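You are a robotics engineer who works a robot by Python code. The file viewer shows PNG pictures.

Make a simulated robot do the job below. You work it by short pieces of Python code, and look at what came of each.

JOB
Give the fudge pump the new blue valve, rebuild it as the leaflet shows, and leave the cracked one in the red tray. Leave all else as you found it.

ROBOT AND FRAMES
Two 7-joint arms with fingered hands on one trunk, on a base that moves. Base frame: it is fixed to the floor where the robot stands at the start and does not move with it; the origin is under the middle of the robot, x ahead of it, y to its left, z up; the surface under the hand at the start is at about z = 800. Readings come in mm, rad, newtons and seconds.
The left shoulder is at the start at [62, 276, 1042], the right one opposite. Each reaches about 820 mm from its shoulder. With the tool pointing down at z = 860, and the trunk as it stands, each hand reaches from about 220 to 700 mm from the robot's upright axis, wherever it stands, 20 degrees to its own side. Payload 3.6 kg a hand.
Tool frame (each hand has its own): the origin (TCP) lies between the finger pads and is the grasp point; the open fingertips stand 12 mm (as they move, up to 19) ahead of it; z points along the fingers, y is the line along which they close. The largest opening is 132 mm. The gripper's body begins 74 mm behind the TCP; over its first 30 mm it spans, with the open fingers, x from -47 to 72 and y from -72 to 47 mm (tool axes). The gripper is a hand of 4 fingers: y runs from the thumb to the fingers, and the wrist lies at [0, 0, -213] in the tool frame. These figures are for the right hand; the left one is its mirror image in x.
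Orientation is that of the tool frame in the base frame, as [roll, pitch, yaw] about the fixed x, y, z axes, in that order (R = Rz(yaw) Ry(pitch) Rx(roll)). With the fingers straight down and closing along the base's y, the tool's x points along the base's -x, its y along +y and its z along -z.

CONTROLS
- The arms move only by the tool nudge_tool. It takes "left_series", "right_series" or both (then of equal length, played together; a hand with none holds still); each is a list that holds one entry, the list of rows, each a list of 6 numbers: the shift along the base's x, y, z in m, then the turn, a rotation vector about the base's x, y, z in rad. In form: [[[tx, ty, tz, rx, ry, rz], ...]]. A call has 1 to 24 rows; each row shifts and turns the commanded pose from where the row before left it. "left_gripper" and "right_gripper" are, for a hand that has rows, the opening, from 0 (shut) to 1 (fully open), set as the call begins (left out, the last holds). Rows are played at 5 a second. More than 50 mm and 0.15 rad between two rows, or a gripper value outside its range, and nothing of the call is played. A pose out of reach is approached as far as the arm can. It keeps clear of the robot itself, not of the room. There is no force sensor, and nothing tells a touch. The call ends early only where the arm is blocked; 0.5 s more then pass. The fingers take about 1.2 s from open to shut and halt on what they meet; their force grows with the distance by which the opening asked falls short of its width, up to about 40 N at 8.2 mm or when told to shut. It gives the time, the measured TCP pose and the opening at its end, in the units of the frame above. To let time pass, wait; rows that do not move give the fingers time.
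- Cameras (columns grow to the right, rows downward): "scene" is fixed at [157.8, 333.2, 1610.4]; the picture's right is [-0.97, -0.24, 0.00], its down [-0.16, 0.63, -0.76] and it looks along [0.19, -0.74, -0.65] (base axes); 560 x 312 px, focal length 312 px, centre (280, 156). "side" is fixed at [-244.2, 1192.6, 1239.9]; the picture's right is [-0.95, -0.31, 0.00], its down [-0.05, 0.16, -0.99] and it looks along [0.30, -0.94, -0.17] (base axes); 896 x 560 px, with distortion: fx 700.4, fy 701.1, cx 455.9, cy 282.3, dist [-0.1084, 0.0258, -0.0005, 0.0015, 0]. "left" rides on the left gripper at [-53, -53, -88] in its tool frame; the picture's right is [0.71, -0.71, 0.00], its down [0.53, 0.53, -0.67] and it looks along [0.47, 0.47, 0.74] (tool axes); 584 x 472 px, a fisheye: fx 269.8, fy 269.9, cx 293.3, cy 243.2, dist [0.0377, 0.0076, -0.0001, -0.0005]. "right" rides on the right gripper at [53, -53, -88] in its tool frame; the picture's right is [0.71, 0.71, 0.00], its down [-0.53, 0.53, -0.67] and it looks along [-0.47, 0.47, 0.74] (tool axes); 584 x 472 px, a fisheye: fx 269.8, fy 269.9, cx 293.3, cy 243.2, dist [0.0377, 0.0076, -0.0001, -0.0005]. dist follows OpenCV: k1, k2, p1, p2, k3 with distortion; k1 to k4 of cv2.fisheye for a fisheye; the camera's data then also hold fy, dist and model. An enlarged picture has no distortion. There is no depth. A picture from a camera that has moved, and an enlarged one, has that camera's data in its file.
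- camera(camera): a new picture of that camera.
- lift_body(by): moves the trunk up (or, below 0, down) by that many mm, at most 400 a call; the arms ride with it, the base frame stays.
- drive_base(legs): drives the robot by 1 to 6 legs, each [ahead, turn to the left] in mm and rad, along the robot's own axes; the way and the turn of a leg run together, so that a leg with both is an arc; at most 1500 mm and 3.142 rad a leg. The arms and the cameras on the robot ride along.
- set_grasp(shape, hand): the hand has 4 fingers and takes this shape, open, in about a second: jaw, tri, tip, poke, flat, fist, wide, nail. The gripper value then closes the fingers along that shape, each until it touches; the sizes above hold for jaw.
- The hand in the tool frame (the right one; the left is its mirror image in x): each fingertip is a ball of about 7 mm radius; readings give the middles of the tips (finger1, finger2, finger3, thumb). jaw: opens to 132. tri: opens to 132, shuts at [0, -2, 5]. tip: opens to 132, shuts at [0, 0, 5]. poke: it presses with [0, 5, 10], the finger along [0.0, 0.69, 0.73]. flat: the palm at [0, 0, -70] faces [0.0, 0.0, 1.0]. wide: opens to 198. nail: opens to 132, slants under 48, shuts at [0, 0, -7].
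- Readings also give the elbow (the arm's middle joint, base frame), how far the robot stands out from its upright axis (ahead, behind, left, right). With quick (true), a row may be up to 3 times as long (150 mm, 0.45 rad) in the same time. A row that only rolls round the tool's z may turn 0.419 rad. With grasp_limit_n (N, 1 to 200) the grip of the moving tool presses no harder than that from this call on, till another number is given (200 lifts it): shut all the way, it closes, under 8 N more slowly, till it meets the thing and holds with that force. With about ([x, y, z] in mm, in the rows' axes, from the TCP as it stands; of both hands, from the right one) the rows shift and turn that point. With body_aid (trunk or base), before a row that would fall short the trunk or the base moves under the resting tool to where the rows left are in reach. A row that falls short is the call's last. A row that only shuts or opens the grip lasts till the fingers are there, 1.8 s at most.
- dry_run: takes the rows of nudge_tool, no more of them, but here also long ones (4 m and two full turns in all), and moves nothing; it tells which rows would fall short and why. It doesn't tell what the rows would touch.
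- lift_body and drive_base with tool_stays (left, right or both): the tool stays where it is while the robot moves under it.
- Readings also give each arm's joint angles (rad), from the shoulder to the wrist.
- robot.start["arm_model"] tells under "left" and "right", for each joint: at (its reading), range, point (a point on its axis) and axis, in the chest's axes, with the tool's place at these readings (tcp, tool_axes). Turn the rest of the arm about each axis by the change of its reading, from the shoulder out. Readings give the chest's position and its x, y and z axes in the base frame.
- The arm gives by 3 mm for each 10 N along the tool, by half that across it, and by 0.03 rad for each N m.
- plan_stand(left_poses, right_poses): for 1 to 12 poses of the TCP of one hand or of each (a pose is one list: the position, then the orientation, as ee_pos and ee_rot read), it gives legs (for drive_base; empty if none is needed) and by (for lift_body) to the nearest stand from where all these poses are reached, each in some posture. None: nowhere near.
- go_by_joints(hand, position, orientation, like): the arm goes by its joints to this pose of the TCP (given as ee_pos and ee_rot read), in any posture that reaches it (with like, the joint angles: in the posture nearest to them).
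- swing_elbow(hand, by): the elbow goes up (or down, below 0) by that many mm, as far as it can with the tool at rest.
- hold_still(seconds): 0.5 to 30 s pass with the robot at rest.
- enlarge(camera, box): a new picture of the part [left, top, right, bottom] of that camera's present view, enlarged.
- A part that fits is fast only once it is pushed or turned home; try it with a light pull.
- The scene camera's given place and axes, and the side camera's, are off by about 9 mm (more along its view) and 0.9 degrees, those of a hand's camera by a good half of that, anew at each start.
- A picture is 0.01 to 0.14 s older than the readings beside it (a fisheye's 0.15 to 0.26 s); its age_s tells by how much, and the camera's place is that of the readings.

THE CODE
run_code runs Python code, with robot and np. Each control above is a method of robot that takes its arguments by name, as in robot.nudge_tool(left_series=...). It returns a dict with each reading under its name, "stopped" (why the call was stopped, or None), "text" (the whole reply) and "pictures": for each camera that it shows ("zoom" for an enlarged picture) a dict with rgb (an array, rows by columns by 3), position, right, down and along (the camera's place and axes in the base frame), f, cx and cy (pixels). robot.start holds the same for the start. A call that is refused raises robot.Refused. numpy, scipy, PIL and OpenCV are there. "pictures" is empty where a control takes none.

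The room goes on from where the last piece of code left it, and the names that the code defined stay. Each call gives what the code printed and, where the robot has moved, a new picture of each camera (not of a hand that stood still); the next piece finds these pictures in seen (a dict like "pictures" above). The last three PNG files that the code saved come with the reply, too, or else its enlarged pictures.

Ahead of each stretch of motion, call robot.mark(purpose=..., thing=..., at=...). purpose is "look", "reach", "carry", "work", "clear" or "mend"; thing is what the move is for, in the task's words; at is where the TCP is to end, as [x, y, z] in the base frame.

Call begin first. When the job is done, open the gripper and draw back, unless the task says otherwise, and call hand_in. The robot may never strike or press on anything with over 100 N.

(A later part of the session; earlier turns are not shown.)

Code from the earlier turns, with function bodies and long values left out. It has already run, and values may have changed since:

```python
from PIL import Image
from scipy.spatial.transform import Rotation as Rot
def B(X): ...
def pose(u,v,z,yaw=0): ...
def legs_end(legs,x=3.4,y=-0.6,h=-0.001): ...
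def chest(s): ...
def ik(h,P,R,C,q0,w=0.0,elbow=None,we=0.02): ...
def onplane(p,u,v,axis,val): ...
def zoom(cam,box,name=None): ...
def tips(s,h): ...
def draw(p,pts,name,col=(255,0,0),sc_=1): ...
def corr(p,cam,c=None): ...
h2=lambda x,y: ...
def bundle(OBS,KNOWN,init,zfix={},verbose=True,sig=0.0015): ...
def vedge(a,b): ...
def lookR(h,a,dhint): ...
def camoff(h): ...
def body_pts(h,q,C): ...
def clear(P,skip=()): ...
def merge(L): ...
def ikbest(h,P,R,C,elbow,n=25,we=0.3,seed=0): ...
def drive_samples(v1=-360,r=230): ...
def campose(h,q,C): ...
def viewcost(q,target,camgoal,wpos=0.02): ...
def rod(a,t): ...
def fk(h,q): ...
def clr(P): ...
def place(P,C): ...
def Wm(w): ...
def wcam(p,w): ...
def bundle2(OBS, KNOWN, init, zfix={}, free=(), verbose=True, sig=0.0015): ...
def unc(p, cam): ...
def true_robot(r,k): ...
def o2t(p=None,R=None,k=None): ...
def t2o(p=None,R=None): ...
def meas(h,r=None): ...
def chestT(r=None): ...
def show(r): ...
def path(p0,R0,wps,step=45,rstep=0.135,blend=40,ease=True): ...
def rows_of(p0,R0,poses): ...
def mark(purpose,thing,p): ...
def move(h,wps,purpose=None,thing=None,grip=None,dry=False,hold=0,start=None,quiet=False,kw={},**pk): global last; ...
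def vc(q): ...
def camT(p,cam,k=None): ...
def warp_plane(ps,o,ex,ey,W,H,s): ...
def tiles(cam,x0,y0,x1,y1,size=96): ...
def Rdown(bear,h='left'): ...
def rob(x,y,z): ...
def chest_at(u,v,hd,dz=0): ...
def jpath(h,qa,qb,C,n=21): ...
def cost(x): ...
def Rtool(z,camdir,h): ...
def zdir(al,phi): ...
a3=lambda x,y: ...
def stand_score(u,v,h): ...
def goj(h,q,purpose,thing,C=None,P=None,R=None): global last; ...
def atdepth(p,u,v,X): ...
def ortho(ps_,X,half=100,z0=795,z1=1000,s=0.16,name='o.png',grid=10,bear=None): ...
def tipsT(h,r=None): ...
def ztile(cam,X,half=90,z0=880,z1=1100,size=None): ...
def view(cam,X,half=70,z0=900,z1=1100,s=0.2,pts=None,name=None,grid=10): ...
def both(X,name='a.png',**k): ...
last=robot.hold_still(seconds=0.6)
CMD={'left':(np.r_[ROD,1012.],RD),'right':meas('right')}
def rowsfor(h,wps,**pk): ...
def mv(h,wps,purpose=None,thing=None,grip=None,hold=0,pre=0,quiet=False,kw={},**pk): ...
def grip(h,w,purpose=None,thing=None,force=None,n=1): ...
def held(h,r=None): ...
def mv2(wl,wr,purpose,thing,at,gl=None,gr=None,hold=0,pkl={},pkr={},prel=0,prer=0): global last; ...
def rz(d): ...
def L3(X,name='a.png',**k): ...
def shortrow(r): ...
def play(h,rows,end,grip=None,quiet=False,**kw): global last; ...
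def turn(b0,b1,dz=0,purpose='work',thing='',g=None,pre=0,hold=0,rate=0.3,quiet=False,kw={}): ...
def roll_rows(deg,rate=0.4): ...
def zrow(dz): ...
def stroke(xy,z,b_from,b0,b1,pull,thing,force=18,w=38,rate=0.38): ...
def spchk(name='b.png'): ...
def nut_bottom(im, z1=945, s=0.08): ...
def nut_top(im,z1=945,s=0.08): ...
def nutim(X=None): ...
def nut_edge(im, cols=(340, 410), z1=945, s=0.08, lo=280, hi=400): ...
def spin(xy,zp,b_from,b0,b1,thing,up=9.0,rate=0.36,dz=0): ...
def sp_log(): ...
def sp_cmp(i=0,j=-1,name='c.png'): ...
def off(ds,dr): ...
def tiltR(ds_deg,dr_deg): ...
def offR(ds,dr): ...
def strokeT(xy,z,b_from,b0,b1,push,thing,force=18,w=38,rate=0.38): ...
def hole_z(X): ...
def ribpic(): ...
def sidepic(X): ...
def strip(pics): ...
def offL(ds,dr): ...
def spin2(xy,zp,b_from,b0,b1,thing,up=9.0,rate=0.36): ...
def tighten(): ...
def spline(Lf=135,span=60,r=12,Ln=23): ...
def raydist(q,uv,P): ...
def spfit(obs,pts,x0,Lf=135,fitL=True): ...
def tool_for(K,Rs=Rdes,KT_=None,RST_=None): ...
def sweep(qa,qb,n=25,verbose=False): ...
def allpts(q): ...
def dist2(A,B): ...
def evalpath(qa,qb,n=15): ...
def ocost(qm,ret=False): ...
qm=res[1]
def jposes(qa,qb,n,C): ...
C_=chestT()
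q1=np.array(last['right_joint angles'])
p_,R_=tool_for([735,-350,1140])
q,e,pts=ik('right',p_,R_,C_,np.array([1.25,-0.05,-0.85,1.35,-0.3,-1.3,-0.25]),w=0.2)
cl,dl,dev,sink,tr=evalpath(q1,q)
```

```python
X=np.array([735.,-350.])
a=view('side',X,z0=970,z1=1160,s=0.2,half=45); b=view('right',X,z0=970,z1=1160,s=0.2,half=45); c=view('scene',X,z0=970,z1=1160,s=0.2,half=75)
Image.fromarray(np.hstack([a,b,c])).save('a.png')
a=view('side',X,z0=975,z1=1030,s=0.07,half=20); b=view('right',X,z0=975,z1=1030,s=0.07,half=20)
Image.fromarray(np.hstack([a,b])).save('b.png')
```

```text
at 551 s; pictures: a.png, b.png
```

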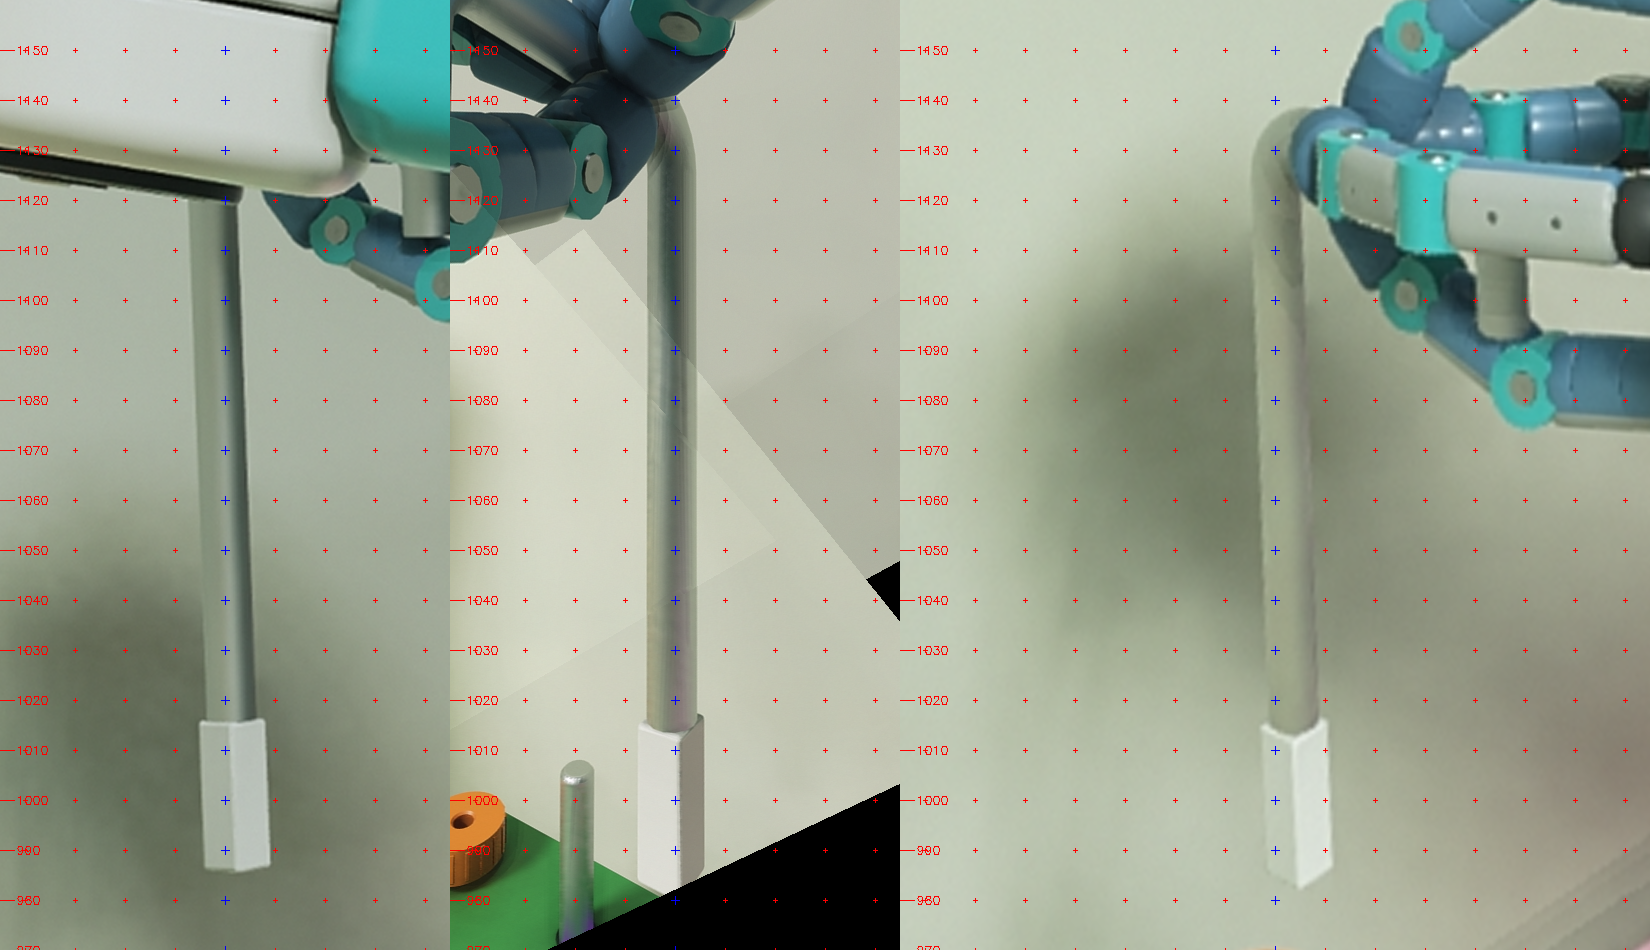

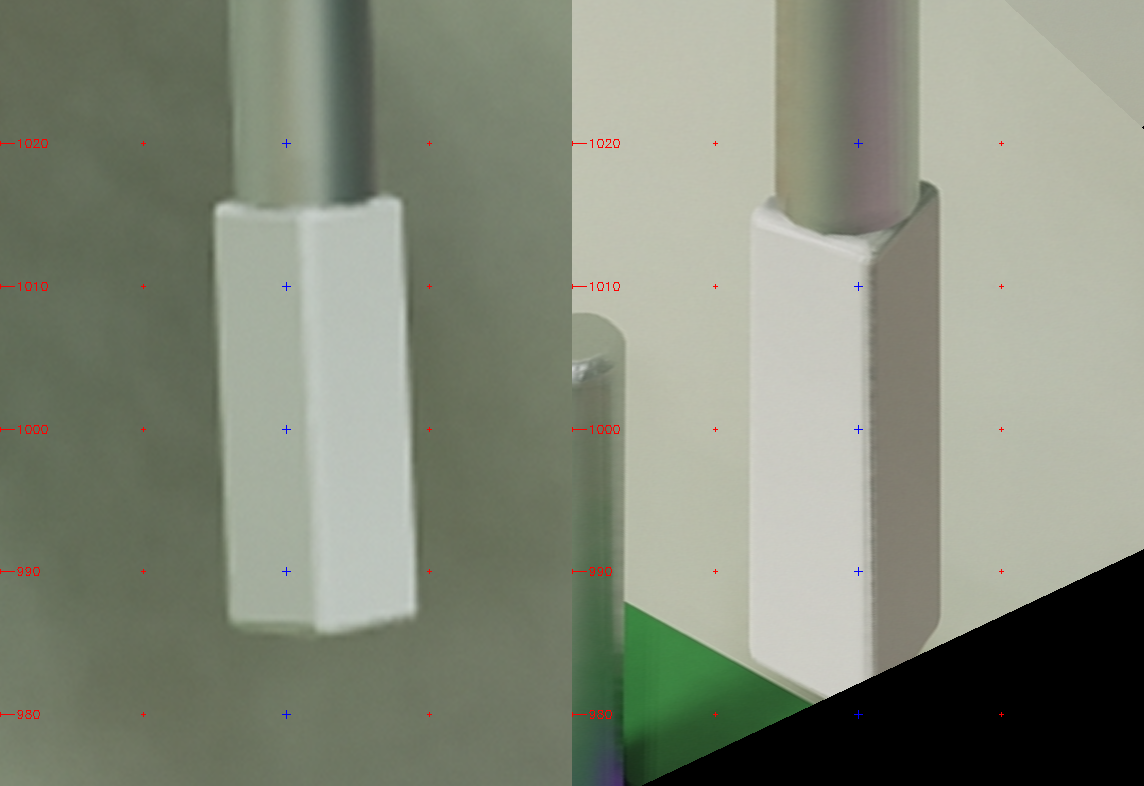

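```python
def exof(cam,X):
    p=camT(robot.camera(camera=cam)['pictures'][cam],cam); n=np.array(X[:2])-p['position'][:2]; n/=np.linalg.norm(n); return np.array([n[1],-n[0]])
def offX(X,ds,dr): return np.linalg.solve(np.array([exof('side',X),exof('right',X)]),[ds,dr])
def unlean(d):
    z=np.r_[d,1.]; z/=np.linalg.norm(z); ax=np.cross(z,[0,0,1.]); return Rot.from_rotvec(ax).as_matrix()
FT=np.r_[X+offX(X,2.55,-0.9),986.3]; d=offX(X,-np.radians(1.95),0); Rc=rz(0.5)@unlean(d); print(FT,d)
p0,R0=CMD['right']; FO=R0.T@(FT-p0); RSP=Rc@R0; print('foot in tool',FO)
def footpose(F,R=None):
    R=RSP if R is None else R
    return np.array(F,float)-R@FO,R
H=np.array([770.8,-335.8])
wps=[footpose(np.r_[H,958]),footpose(np.r_[H,924])]
_=move('right',wps+[footpose(np.r_[H,811])],dry=True,start=CMD['right'])
mv('right',wps,'carry','spout',hold=2,step=25,blend=15)
def SV(z0,z1,s,half,name='a.png'):
    Image.fromarray(np.hstack([view('side',H,z0=z0,z1=z1,s=s,half=half),view('right',H,z0=z0,z1=z1,s=s,half=half)])).save(name)
SV(890,1090,0.22,70); SV(900,965,0.09,30,'b.png')
```

```text
[ 732.12  -350.813  986.3  ] [0.029 0.019]
foot in tool [147.35  -32.142  45.344]
6 rows
right hand would fall short: row 6 (row 6: the arm would meet the robot's body; short by 21.0 mm and 0.0 rad; the last pose is in reach with the trunk moved by -50.0 mm; with body_aid the robot looks for a place from which the rows are in reach)
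right fingertips at the last pose, as now bent (base frame): [[538.0, -610.0, 954.0], [540.0, -601.0, 967.0], [535.0, -613.0, 970.0], [533.0, -617.0, 964.0]]
right cmd [ 741.9 -343.7 1078.6] meas-cmd [ 0.5 -0.8 -0.4] rot [ 0.005 -0.001  0.001] open 15.0 tips [[11.5, -0.1, 3.4], [0.3, 12.2, 4.3], [-5.2, -1.0, 0.1], [0.3, -4.7, -0.1]] q [ 1.68  0.   -1.44  1.22  0.09 -1.23  0.36] t 552.6
at 553 s; pictures: scene, right, side, a.png, b.png
```

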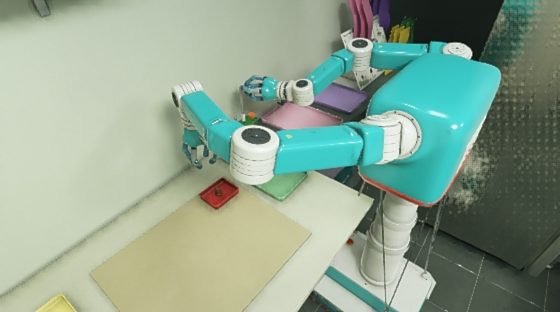

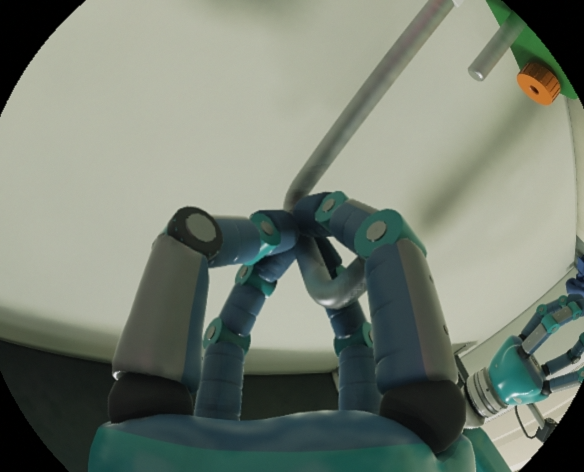

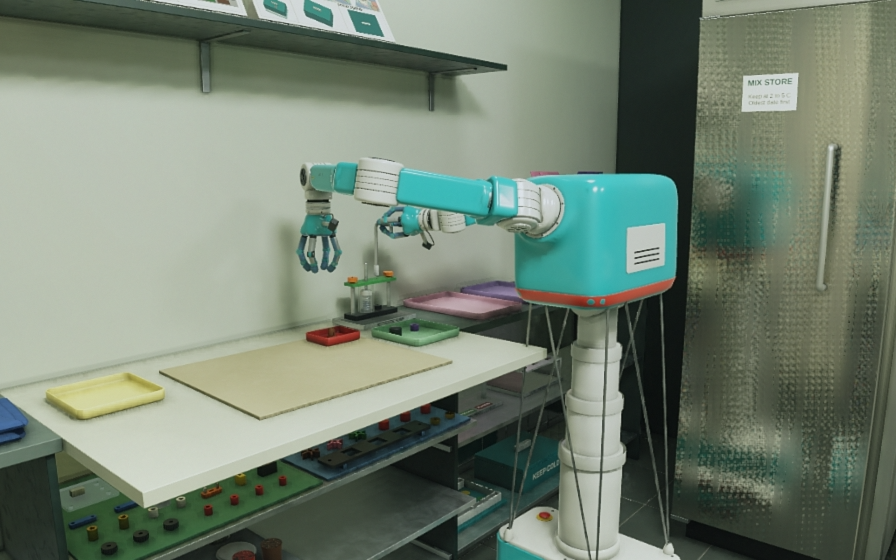

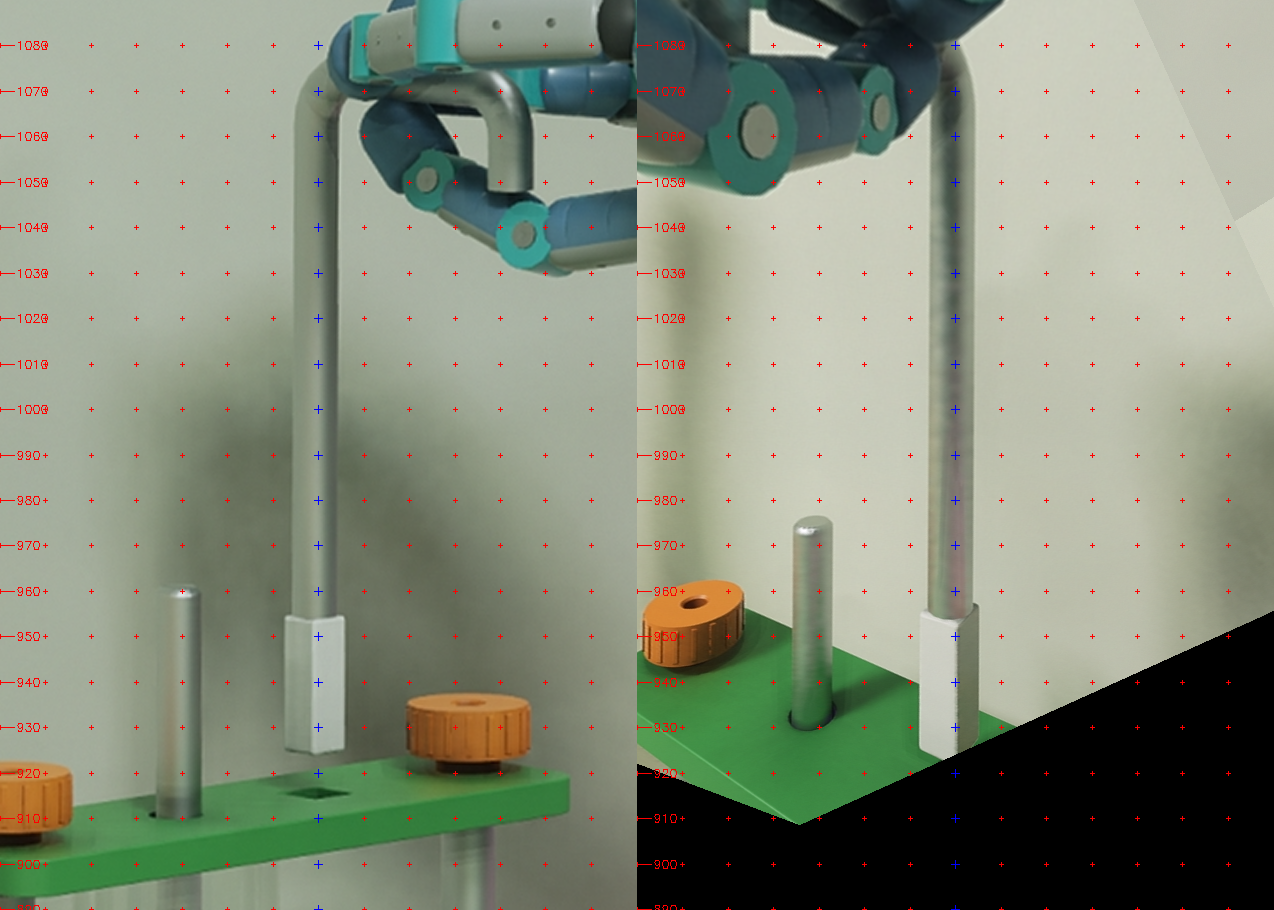

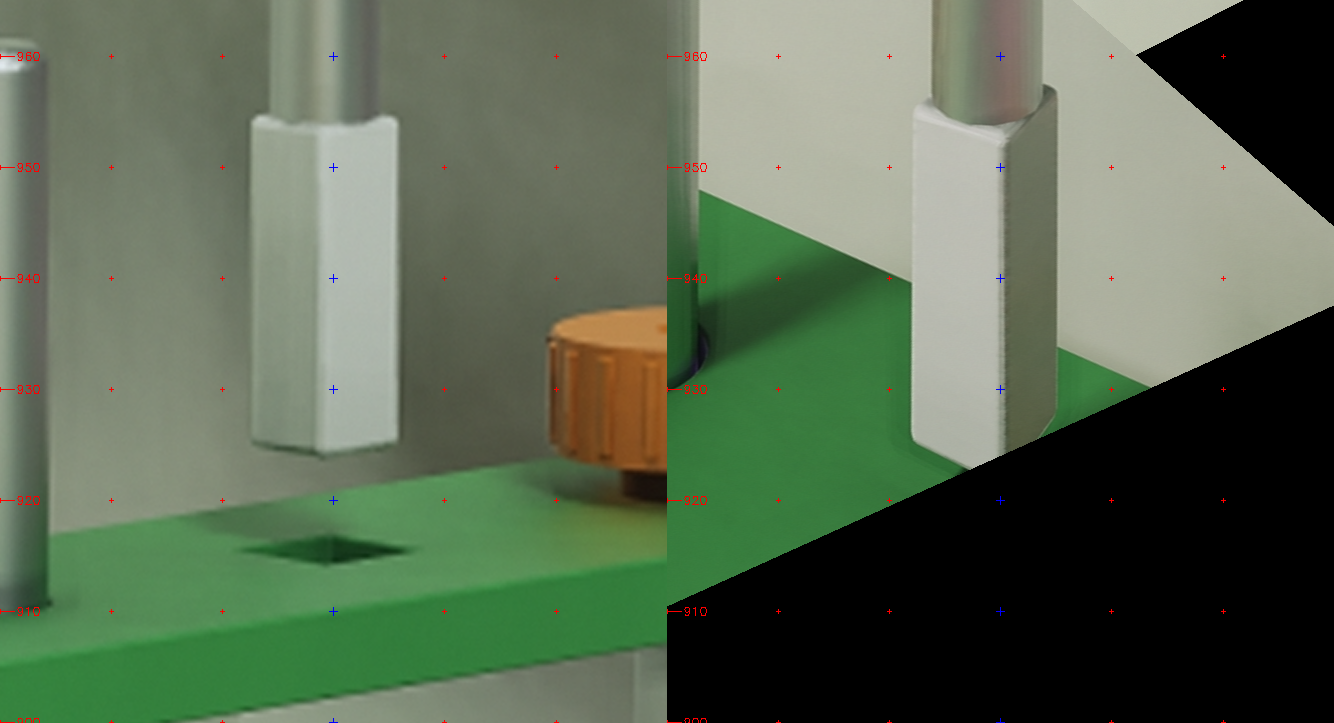

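```python
SV(880,1000,0.2,70,'a.png')
for c in ['right','side','scene']:
    p=robot.camera(camera=c)['pictures'][c]
    if c=='right': Image.fromarray(p['rgb']).resize((1168,944),Image.LANCZOS).save('b.png')
SV(790,960,0.25,90,'c.png')
print(exof('side',H),exof('right',H))
show(last)
```

```text
[-0.665 -0.747] [ 0.555 -0.832]
left TCP [641.1 -40.2 999.7] z [ 0.003  0.003 -1.   ] open 38.3 q [1.321, 1.473, -1.204, 1.477, 1.737, -1.578, -0.724] elbow [ 354.   16. 1209.]
right TCP [ 742.3 -344.5 1078.2] z [ 0.957  0.273 -0.098] open 15.0 q [1.679, 0.003, -1.438, 1.215, 0.089, -1.234, 0.365] elbow [ 497. -686. 1149.]
robot (array([ 161.78 , -531.616]), np.float64(-0.3282213810163226)) chest z 1137.5 t 552.6 stopped None
at 553 s; pictures: a.png, b.png, c.png
```

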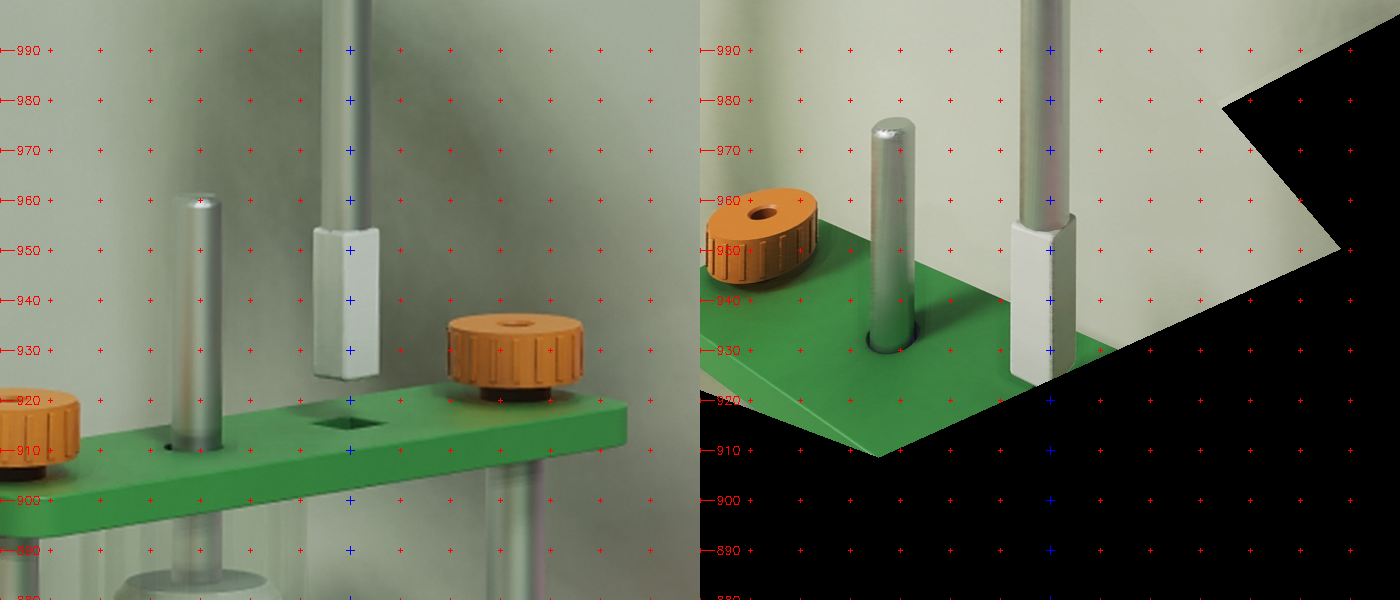

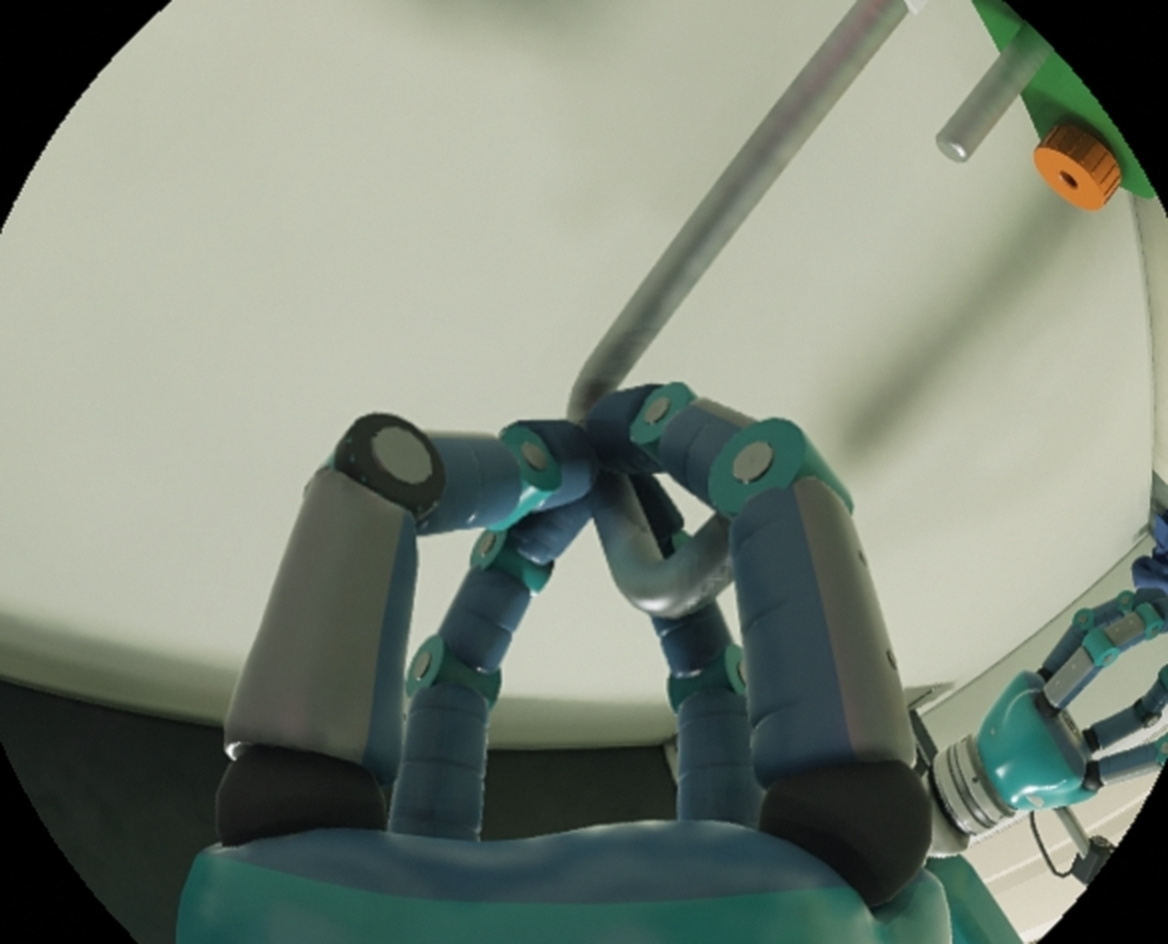

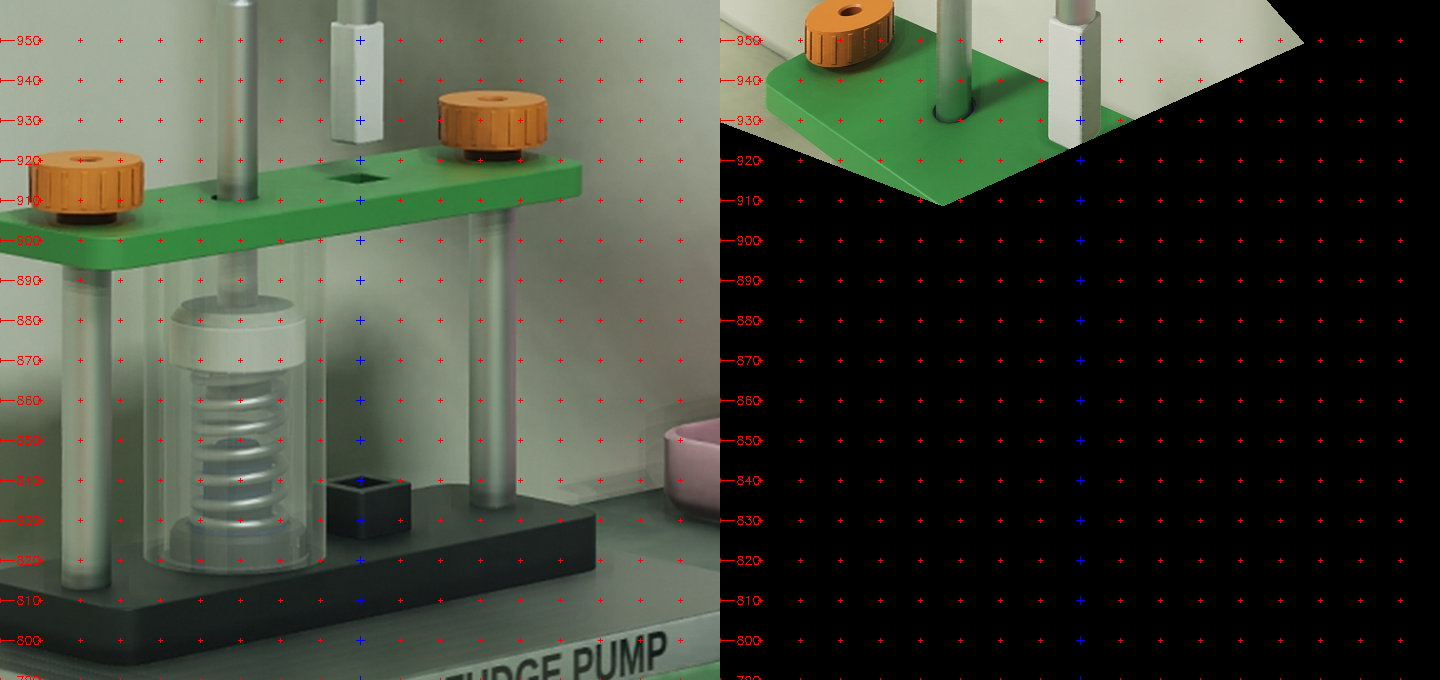

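```python
rod=np.array([769.4,-294.5])
hole=rod+41.6*np.array([np.cos(np.radians(272.3)),np.sin(np.radians(272.3))])
print(hole)
pts=[[*rod,965],[*rod,915.3],[*hole,915.3],[*hole,925],[*hole,955]]
im=view('right',H,z0=900,z1=990,s=0.1,half=50,pts=np.array(pts))
Image.fromarray(im).save('a.png')
im=view('side',H,z0=900,z1=990,s=0.1,half=50,pts=np.array(pts))
Image.fromarray(im).save('b.png')
move('right',[footpose([*H,811])],dry=True,start=CMD['right'])
```

```text
[ 771.069 -336.066]
4 rows
right hand would fall short: row 4 (row 4: the arm would meet the robot's body; short by 19.0 mm and 0.0 rad; the last pose is in reach with the trunk moved by -50.0 mm; with body_aid the robot looks for a place from which the rows are in reach)
right fingertips at the last pose, as now bent (base frame): [[538.0, -610.0, 954.0], [540.0, -601.0, 967.0], [535.0, -613.0, 970.0], [534.0, -617.0, 964.0]]
at 553 s; pictures: scene, side, a.png, b.png
```

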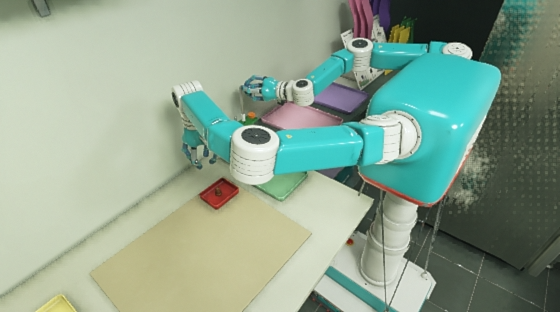

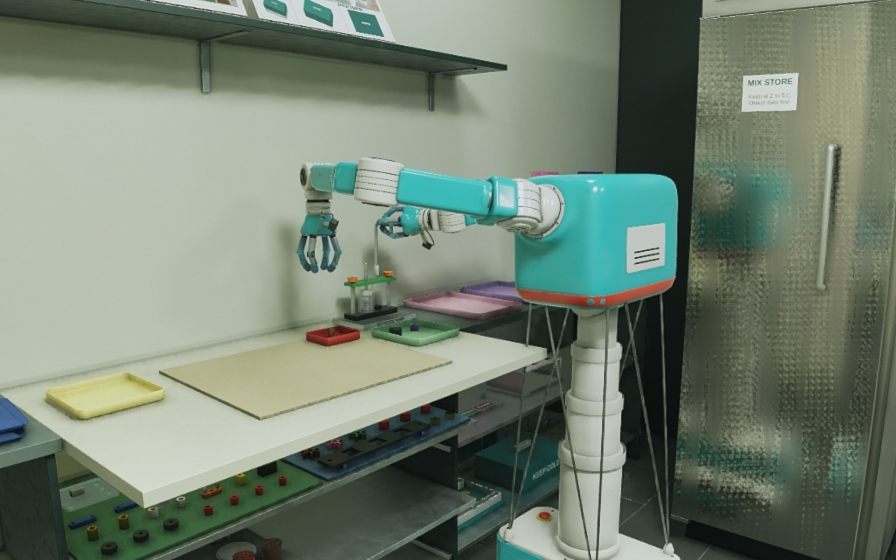

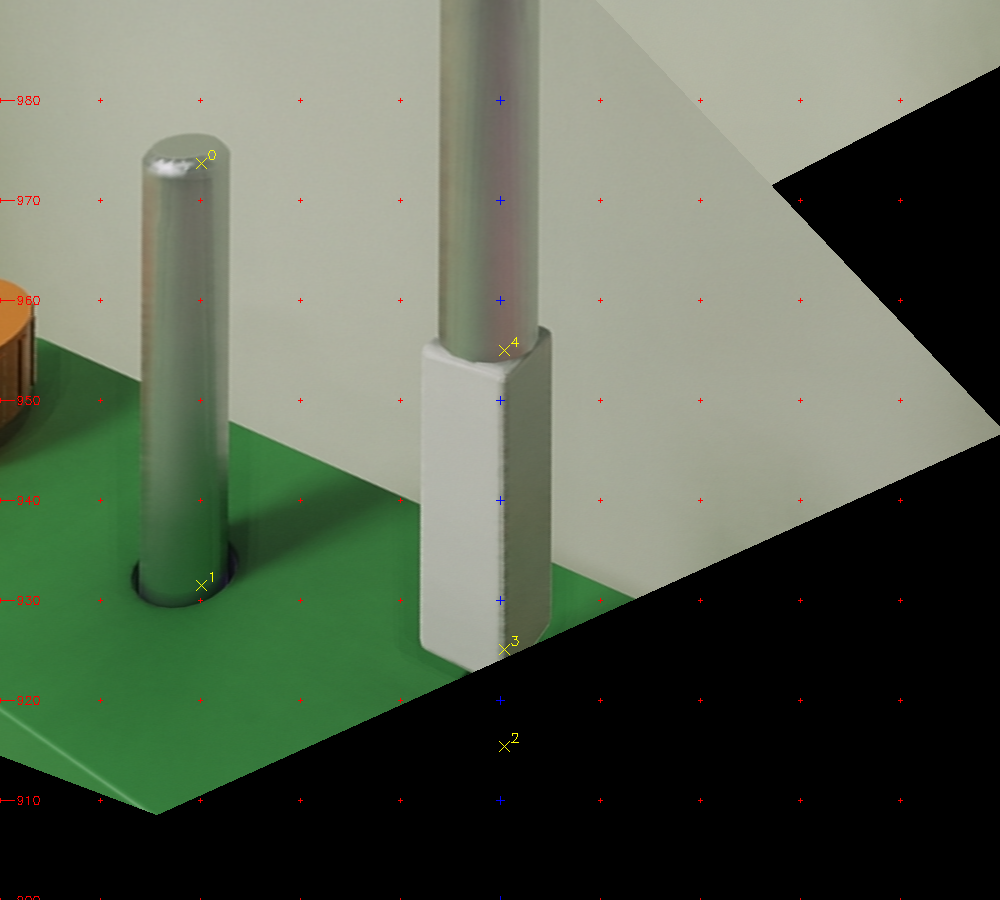

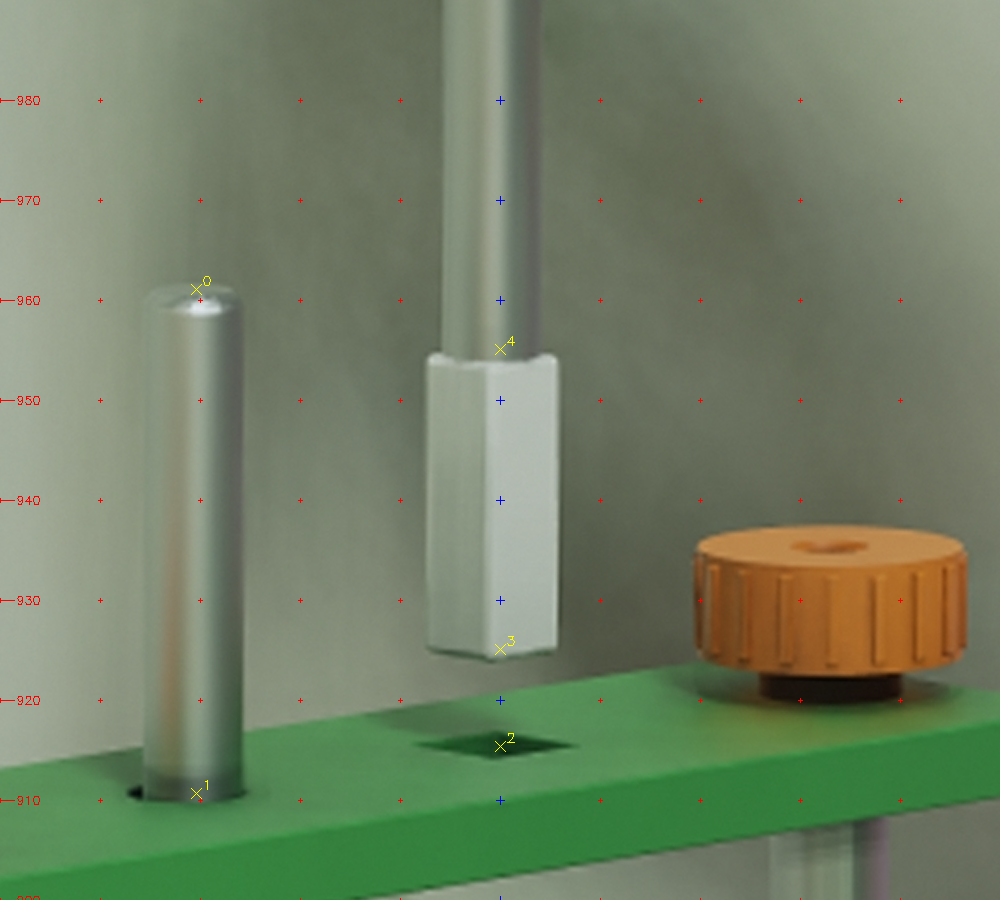

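```python
mark('carry','spout',CMD['right'][0])
pr0=meas('right'); pl0=meas('left')
last=robot.lift_body(by=-55,tool_stays='both')
print(last['text'][:300])
show(last)
for h,p0 in (('right',pr0),('left',pl0)):
    p,R=meas(h); print(h,(p-p0[0]).round(2),Rot.from_matrix(R@p0[1].T).as_rotvec().round(4))
move('right',[footpose([*H,811])],dry=True,start=CMD['right'])
im=view('right',H,z0=900,z1=1040,s=0.14,half=45,pts=np.array(pts))
im2=view('side',H,z0=900,z1=1040,s=0.14,half=45,pts=np.array(pts))
Image.fromarray(np.hstack([im2,im])).save('a.png')
```

```text
time: 554.2
left_ee_pos: [567.1, -293.6, 999.8]
left_ee_rot: [-3.141, -0.004, 0.113]
left_opening: 38.3
left_shape: jaw
left_fingertips: [[-24.8, -0.5, 5.7], [0.9, 25.7, 5.0], [26.2, 0.3, 4.4], [0.5, -25.7, 4.9]]
left_joint angles: [1.422, 1.497, -1.157, 1.452, 1.759, -1.705, -0.728]
left_elbow: [33
left TCP [641.1 -40.4 999.8] z [ 0.003  0.003 -1.   ] open 38.3 q [1.422, 1.497, -1.157, 1.452, 1.759, -1.705, -0.728] elbow [ 357.   20. 1170.]
right TCP [ 742.3 -344.3 1078.4] z [ 0.956  0.275 -0.098] open 15.0 q [1.777, 0.051, -1.361, 1.26, 0.169, -1.262, 0.284] elbow [ 501. -689. 1127.]
robot (array([ 161.78 , -531.616]), np.float64(-0.3282213810163226)) chest z 1086.7 t 554.2 stopped None
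right [0.01 0.22 0.2 ] [ 0.    -0.     0.002]
left [-0.01 -0.22  0.1 ] [0. 0. 0.]
4 rows
every row is in reach
right fingertips at the last pose, as now bent (base frame): [[537.0, -610.0, 955.0], [540.0, -601.0, 968.0], [534.0, -613.0, 971.0], [533.0, -617.0, 965.0]]
at 554 s; pictures: scene, side, a.png
```

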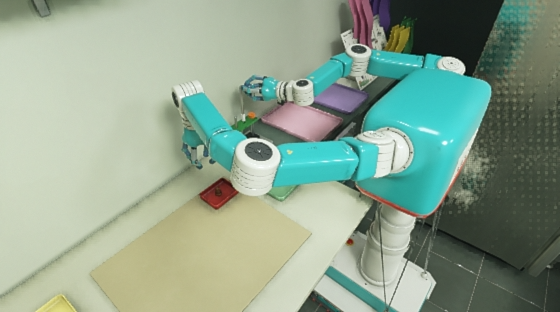

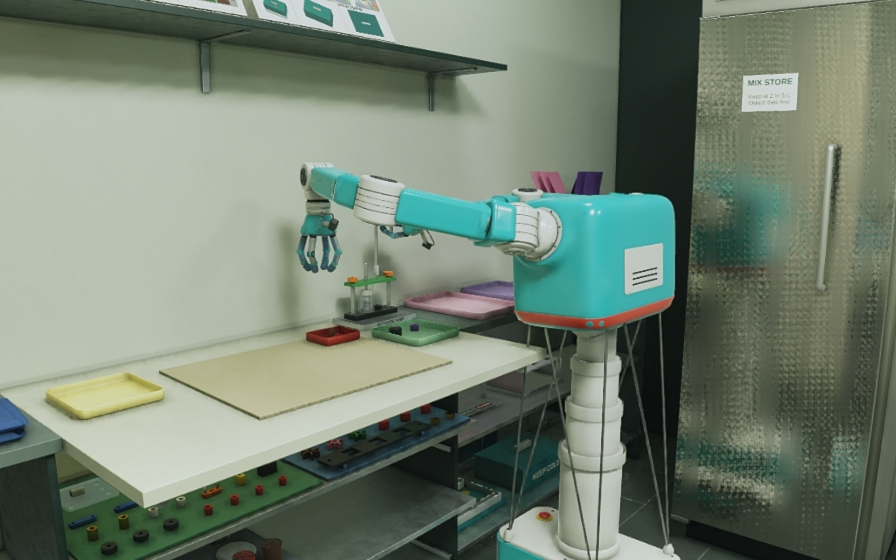

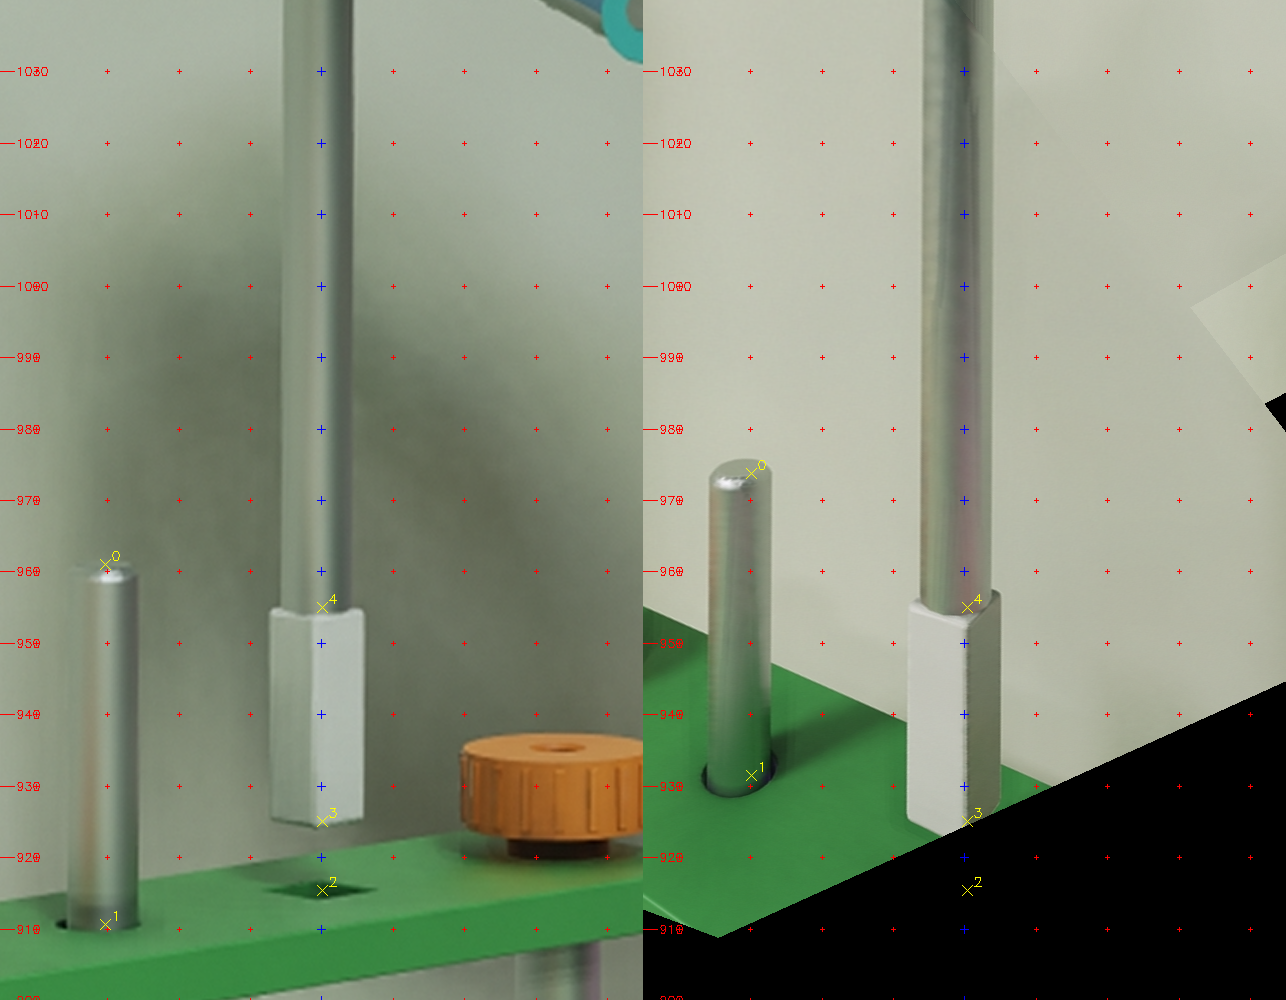

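```python
H1=H+offX(H,0.35,0)
pm0=meas('right')[0]-CMD['right'][0]
print(pm0)
mv('right',[footpose([*H1,919]),footpose([*H1,910])],'carry','spout',hold=2,step=5)
def SV2(z0,z1,s,half,name='a.png',p=None):
    Image.fromarray(np.hstack([view('side',H,z0=z0,z1=z1,s=s,half=half,pts=p),view('right',H,z0=z0,z1=z1,s=s,half=half,pts=p)])).save(name)
SV2(890,1030,0.14,45,p=np.array(pts))
```

```text
[ 0.465 -0.578 -0.197]
right cmd [ 741.6 -343.9 1064.6] meas-cmd [0.6 0.5 0.6] rot [ 0.005 -0.001  0.001] open 15.0 tips [[11.5, -0.1, 3.4], [0.3, 12.2, 4.3], [-5.2, -1.0, 0.1], [0.3, -4.7, -0.1]] q [ 1.75  0.04 -1.38  1.26  0.14 -1.26  0.3 ] t 555.9
at 556 s; pictures: scene, right, side, a.png
```

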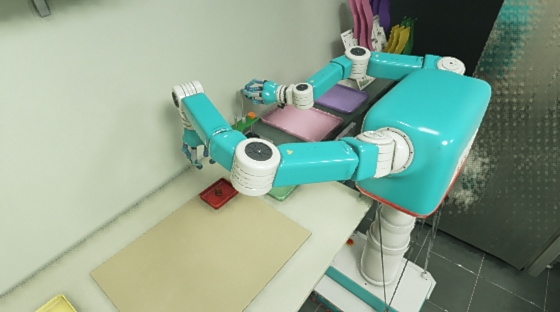

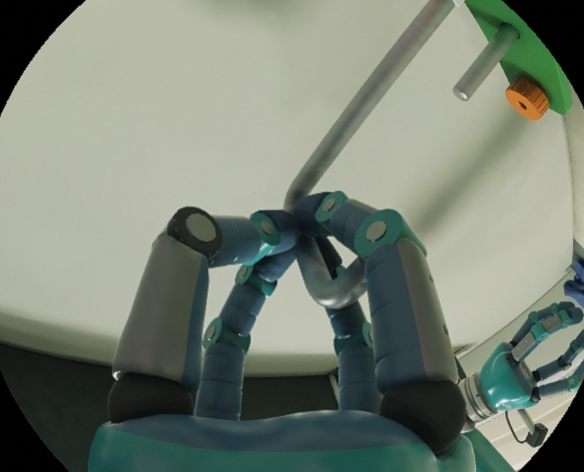

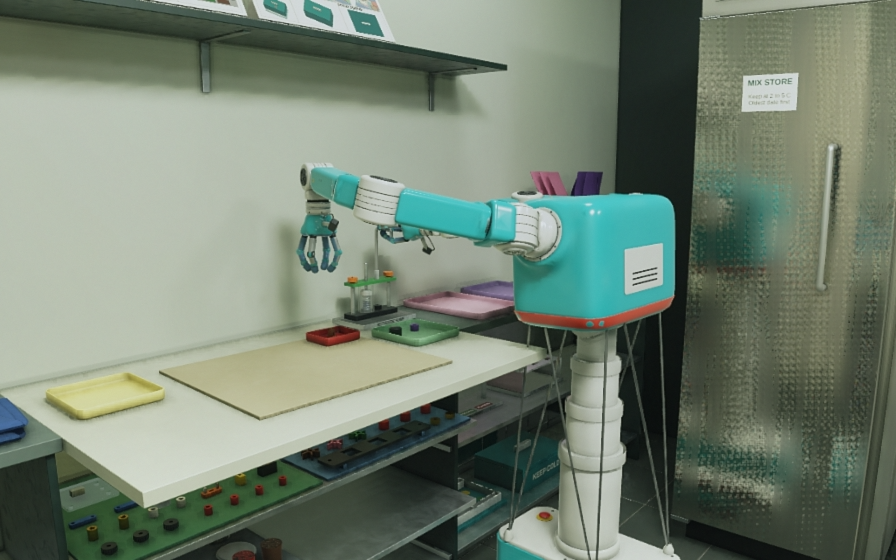

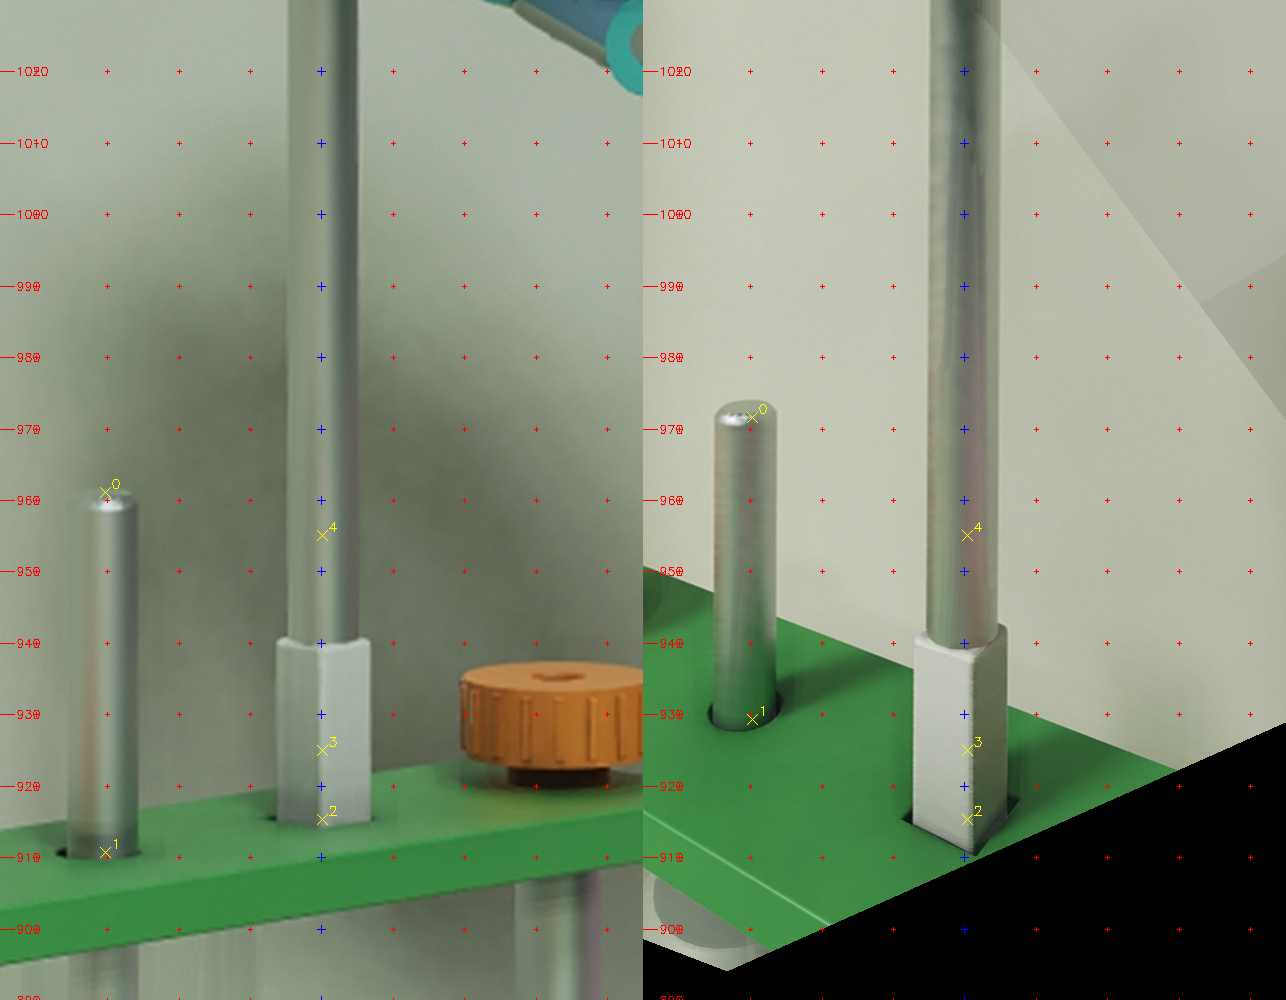

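```python
H2=H1+offX(H,-0.2,0)
mv('right',[footpose([*H2,845])],'carry','spout',hold=2,step=10)
SV2(810,960,0.15,45)
```

```text
right cmd [ 741.7 -343.8  999.6] meas-cmd [ 1.2 -0.4  0.4] rot [ 0.006 -0.001  0.003] open 15.0 tips [[11.5, -0.1, 3.4], [0.3, 12.2, 4.3], [-5.2, -1.0, 0.1], [0.3, -4.7, -0.1]] q [ 1.64 -0.01 -1.45  1.21  0.02 -1.24  0.38] t 558.4
at 558 s; pictures: scene, right, side, a.png
```

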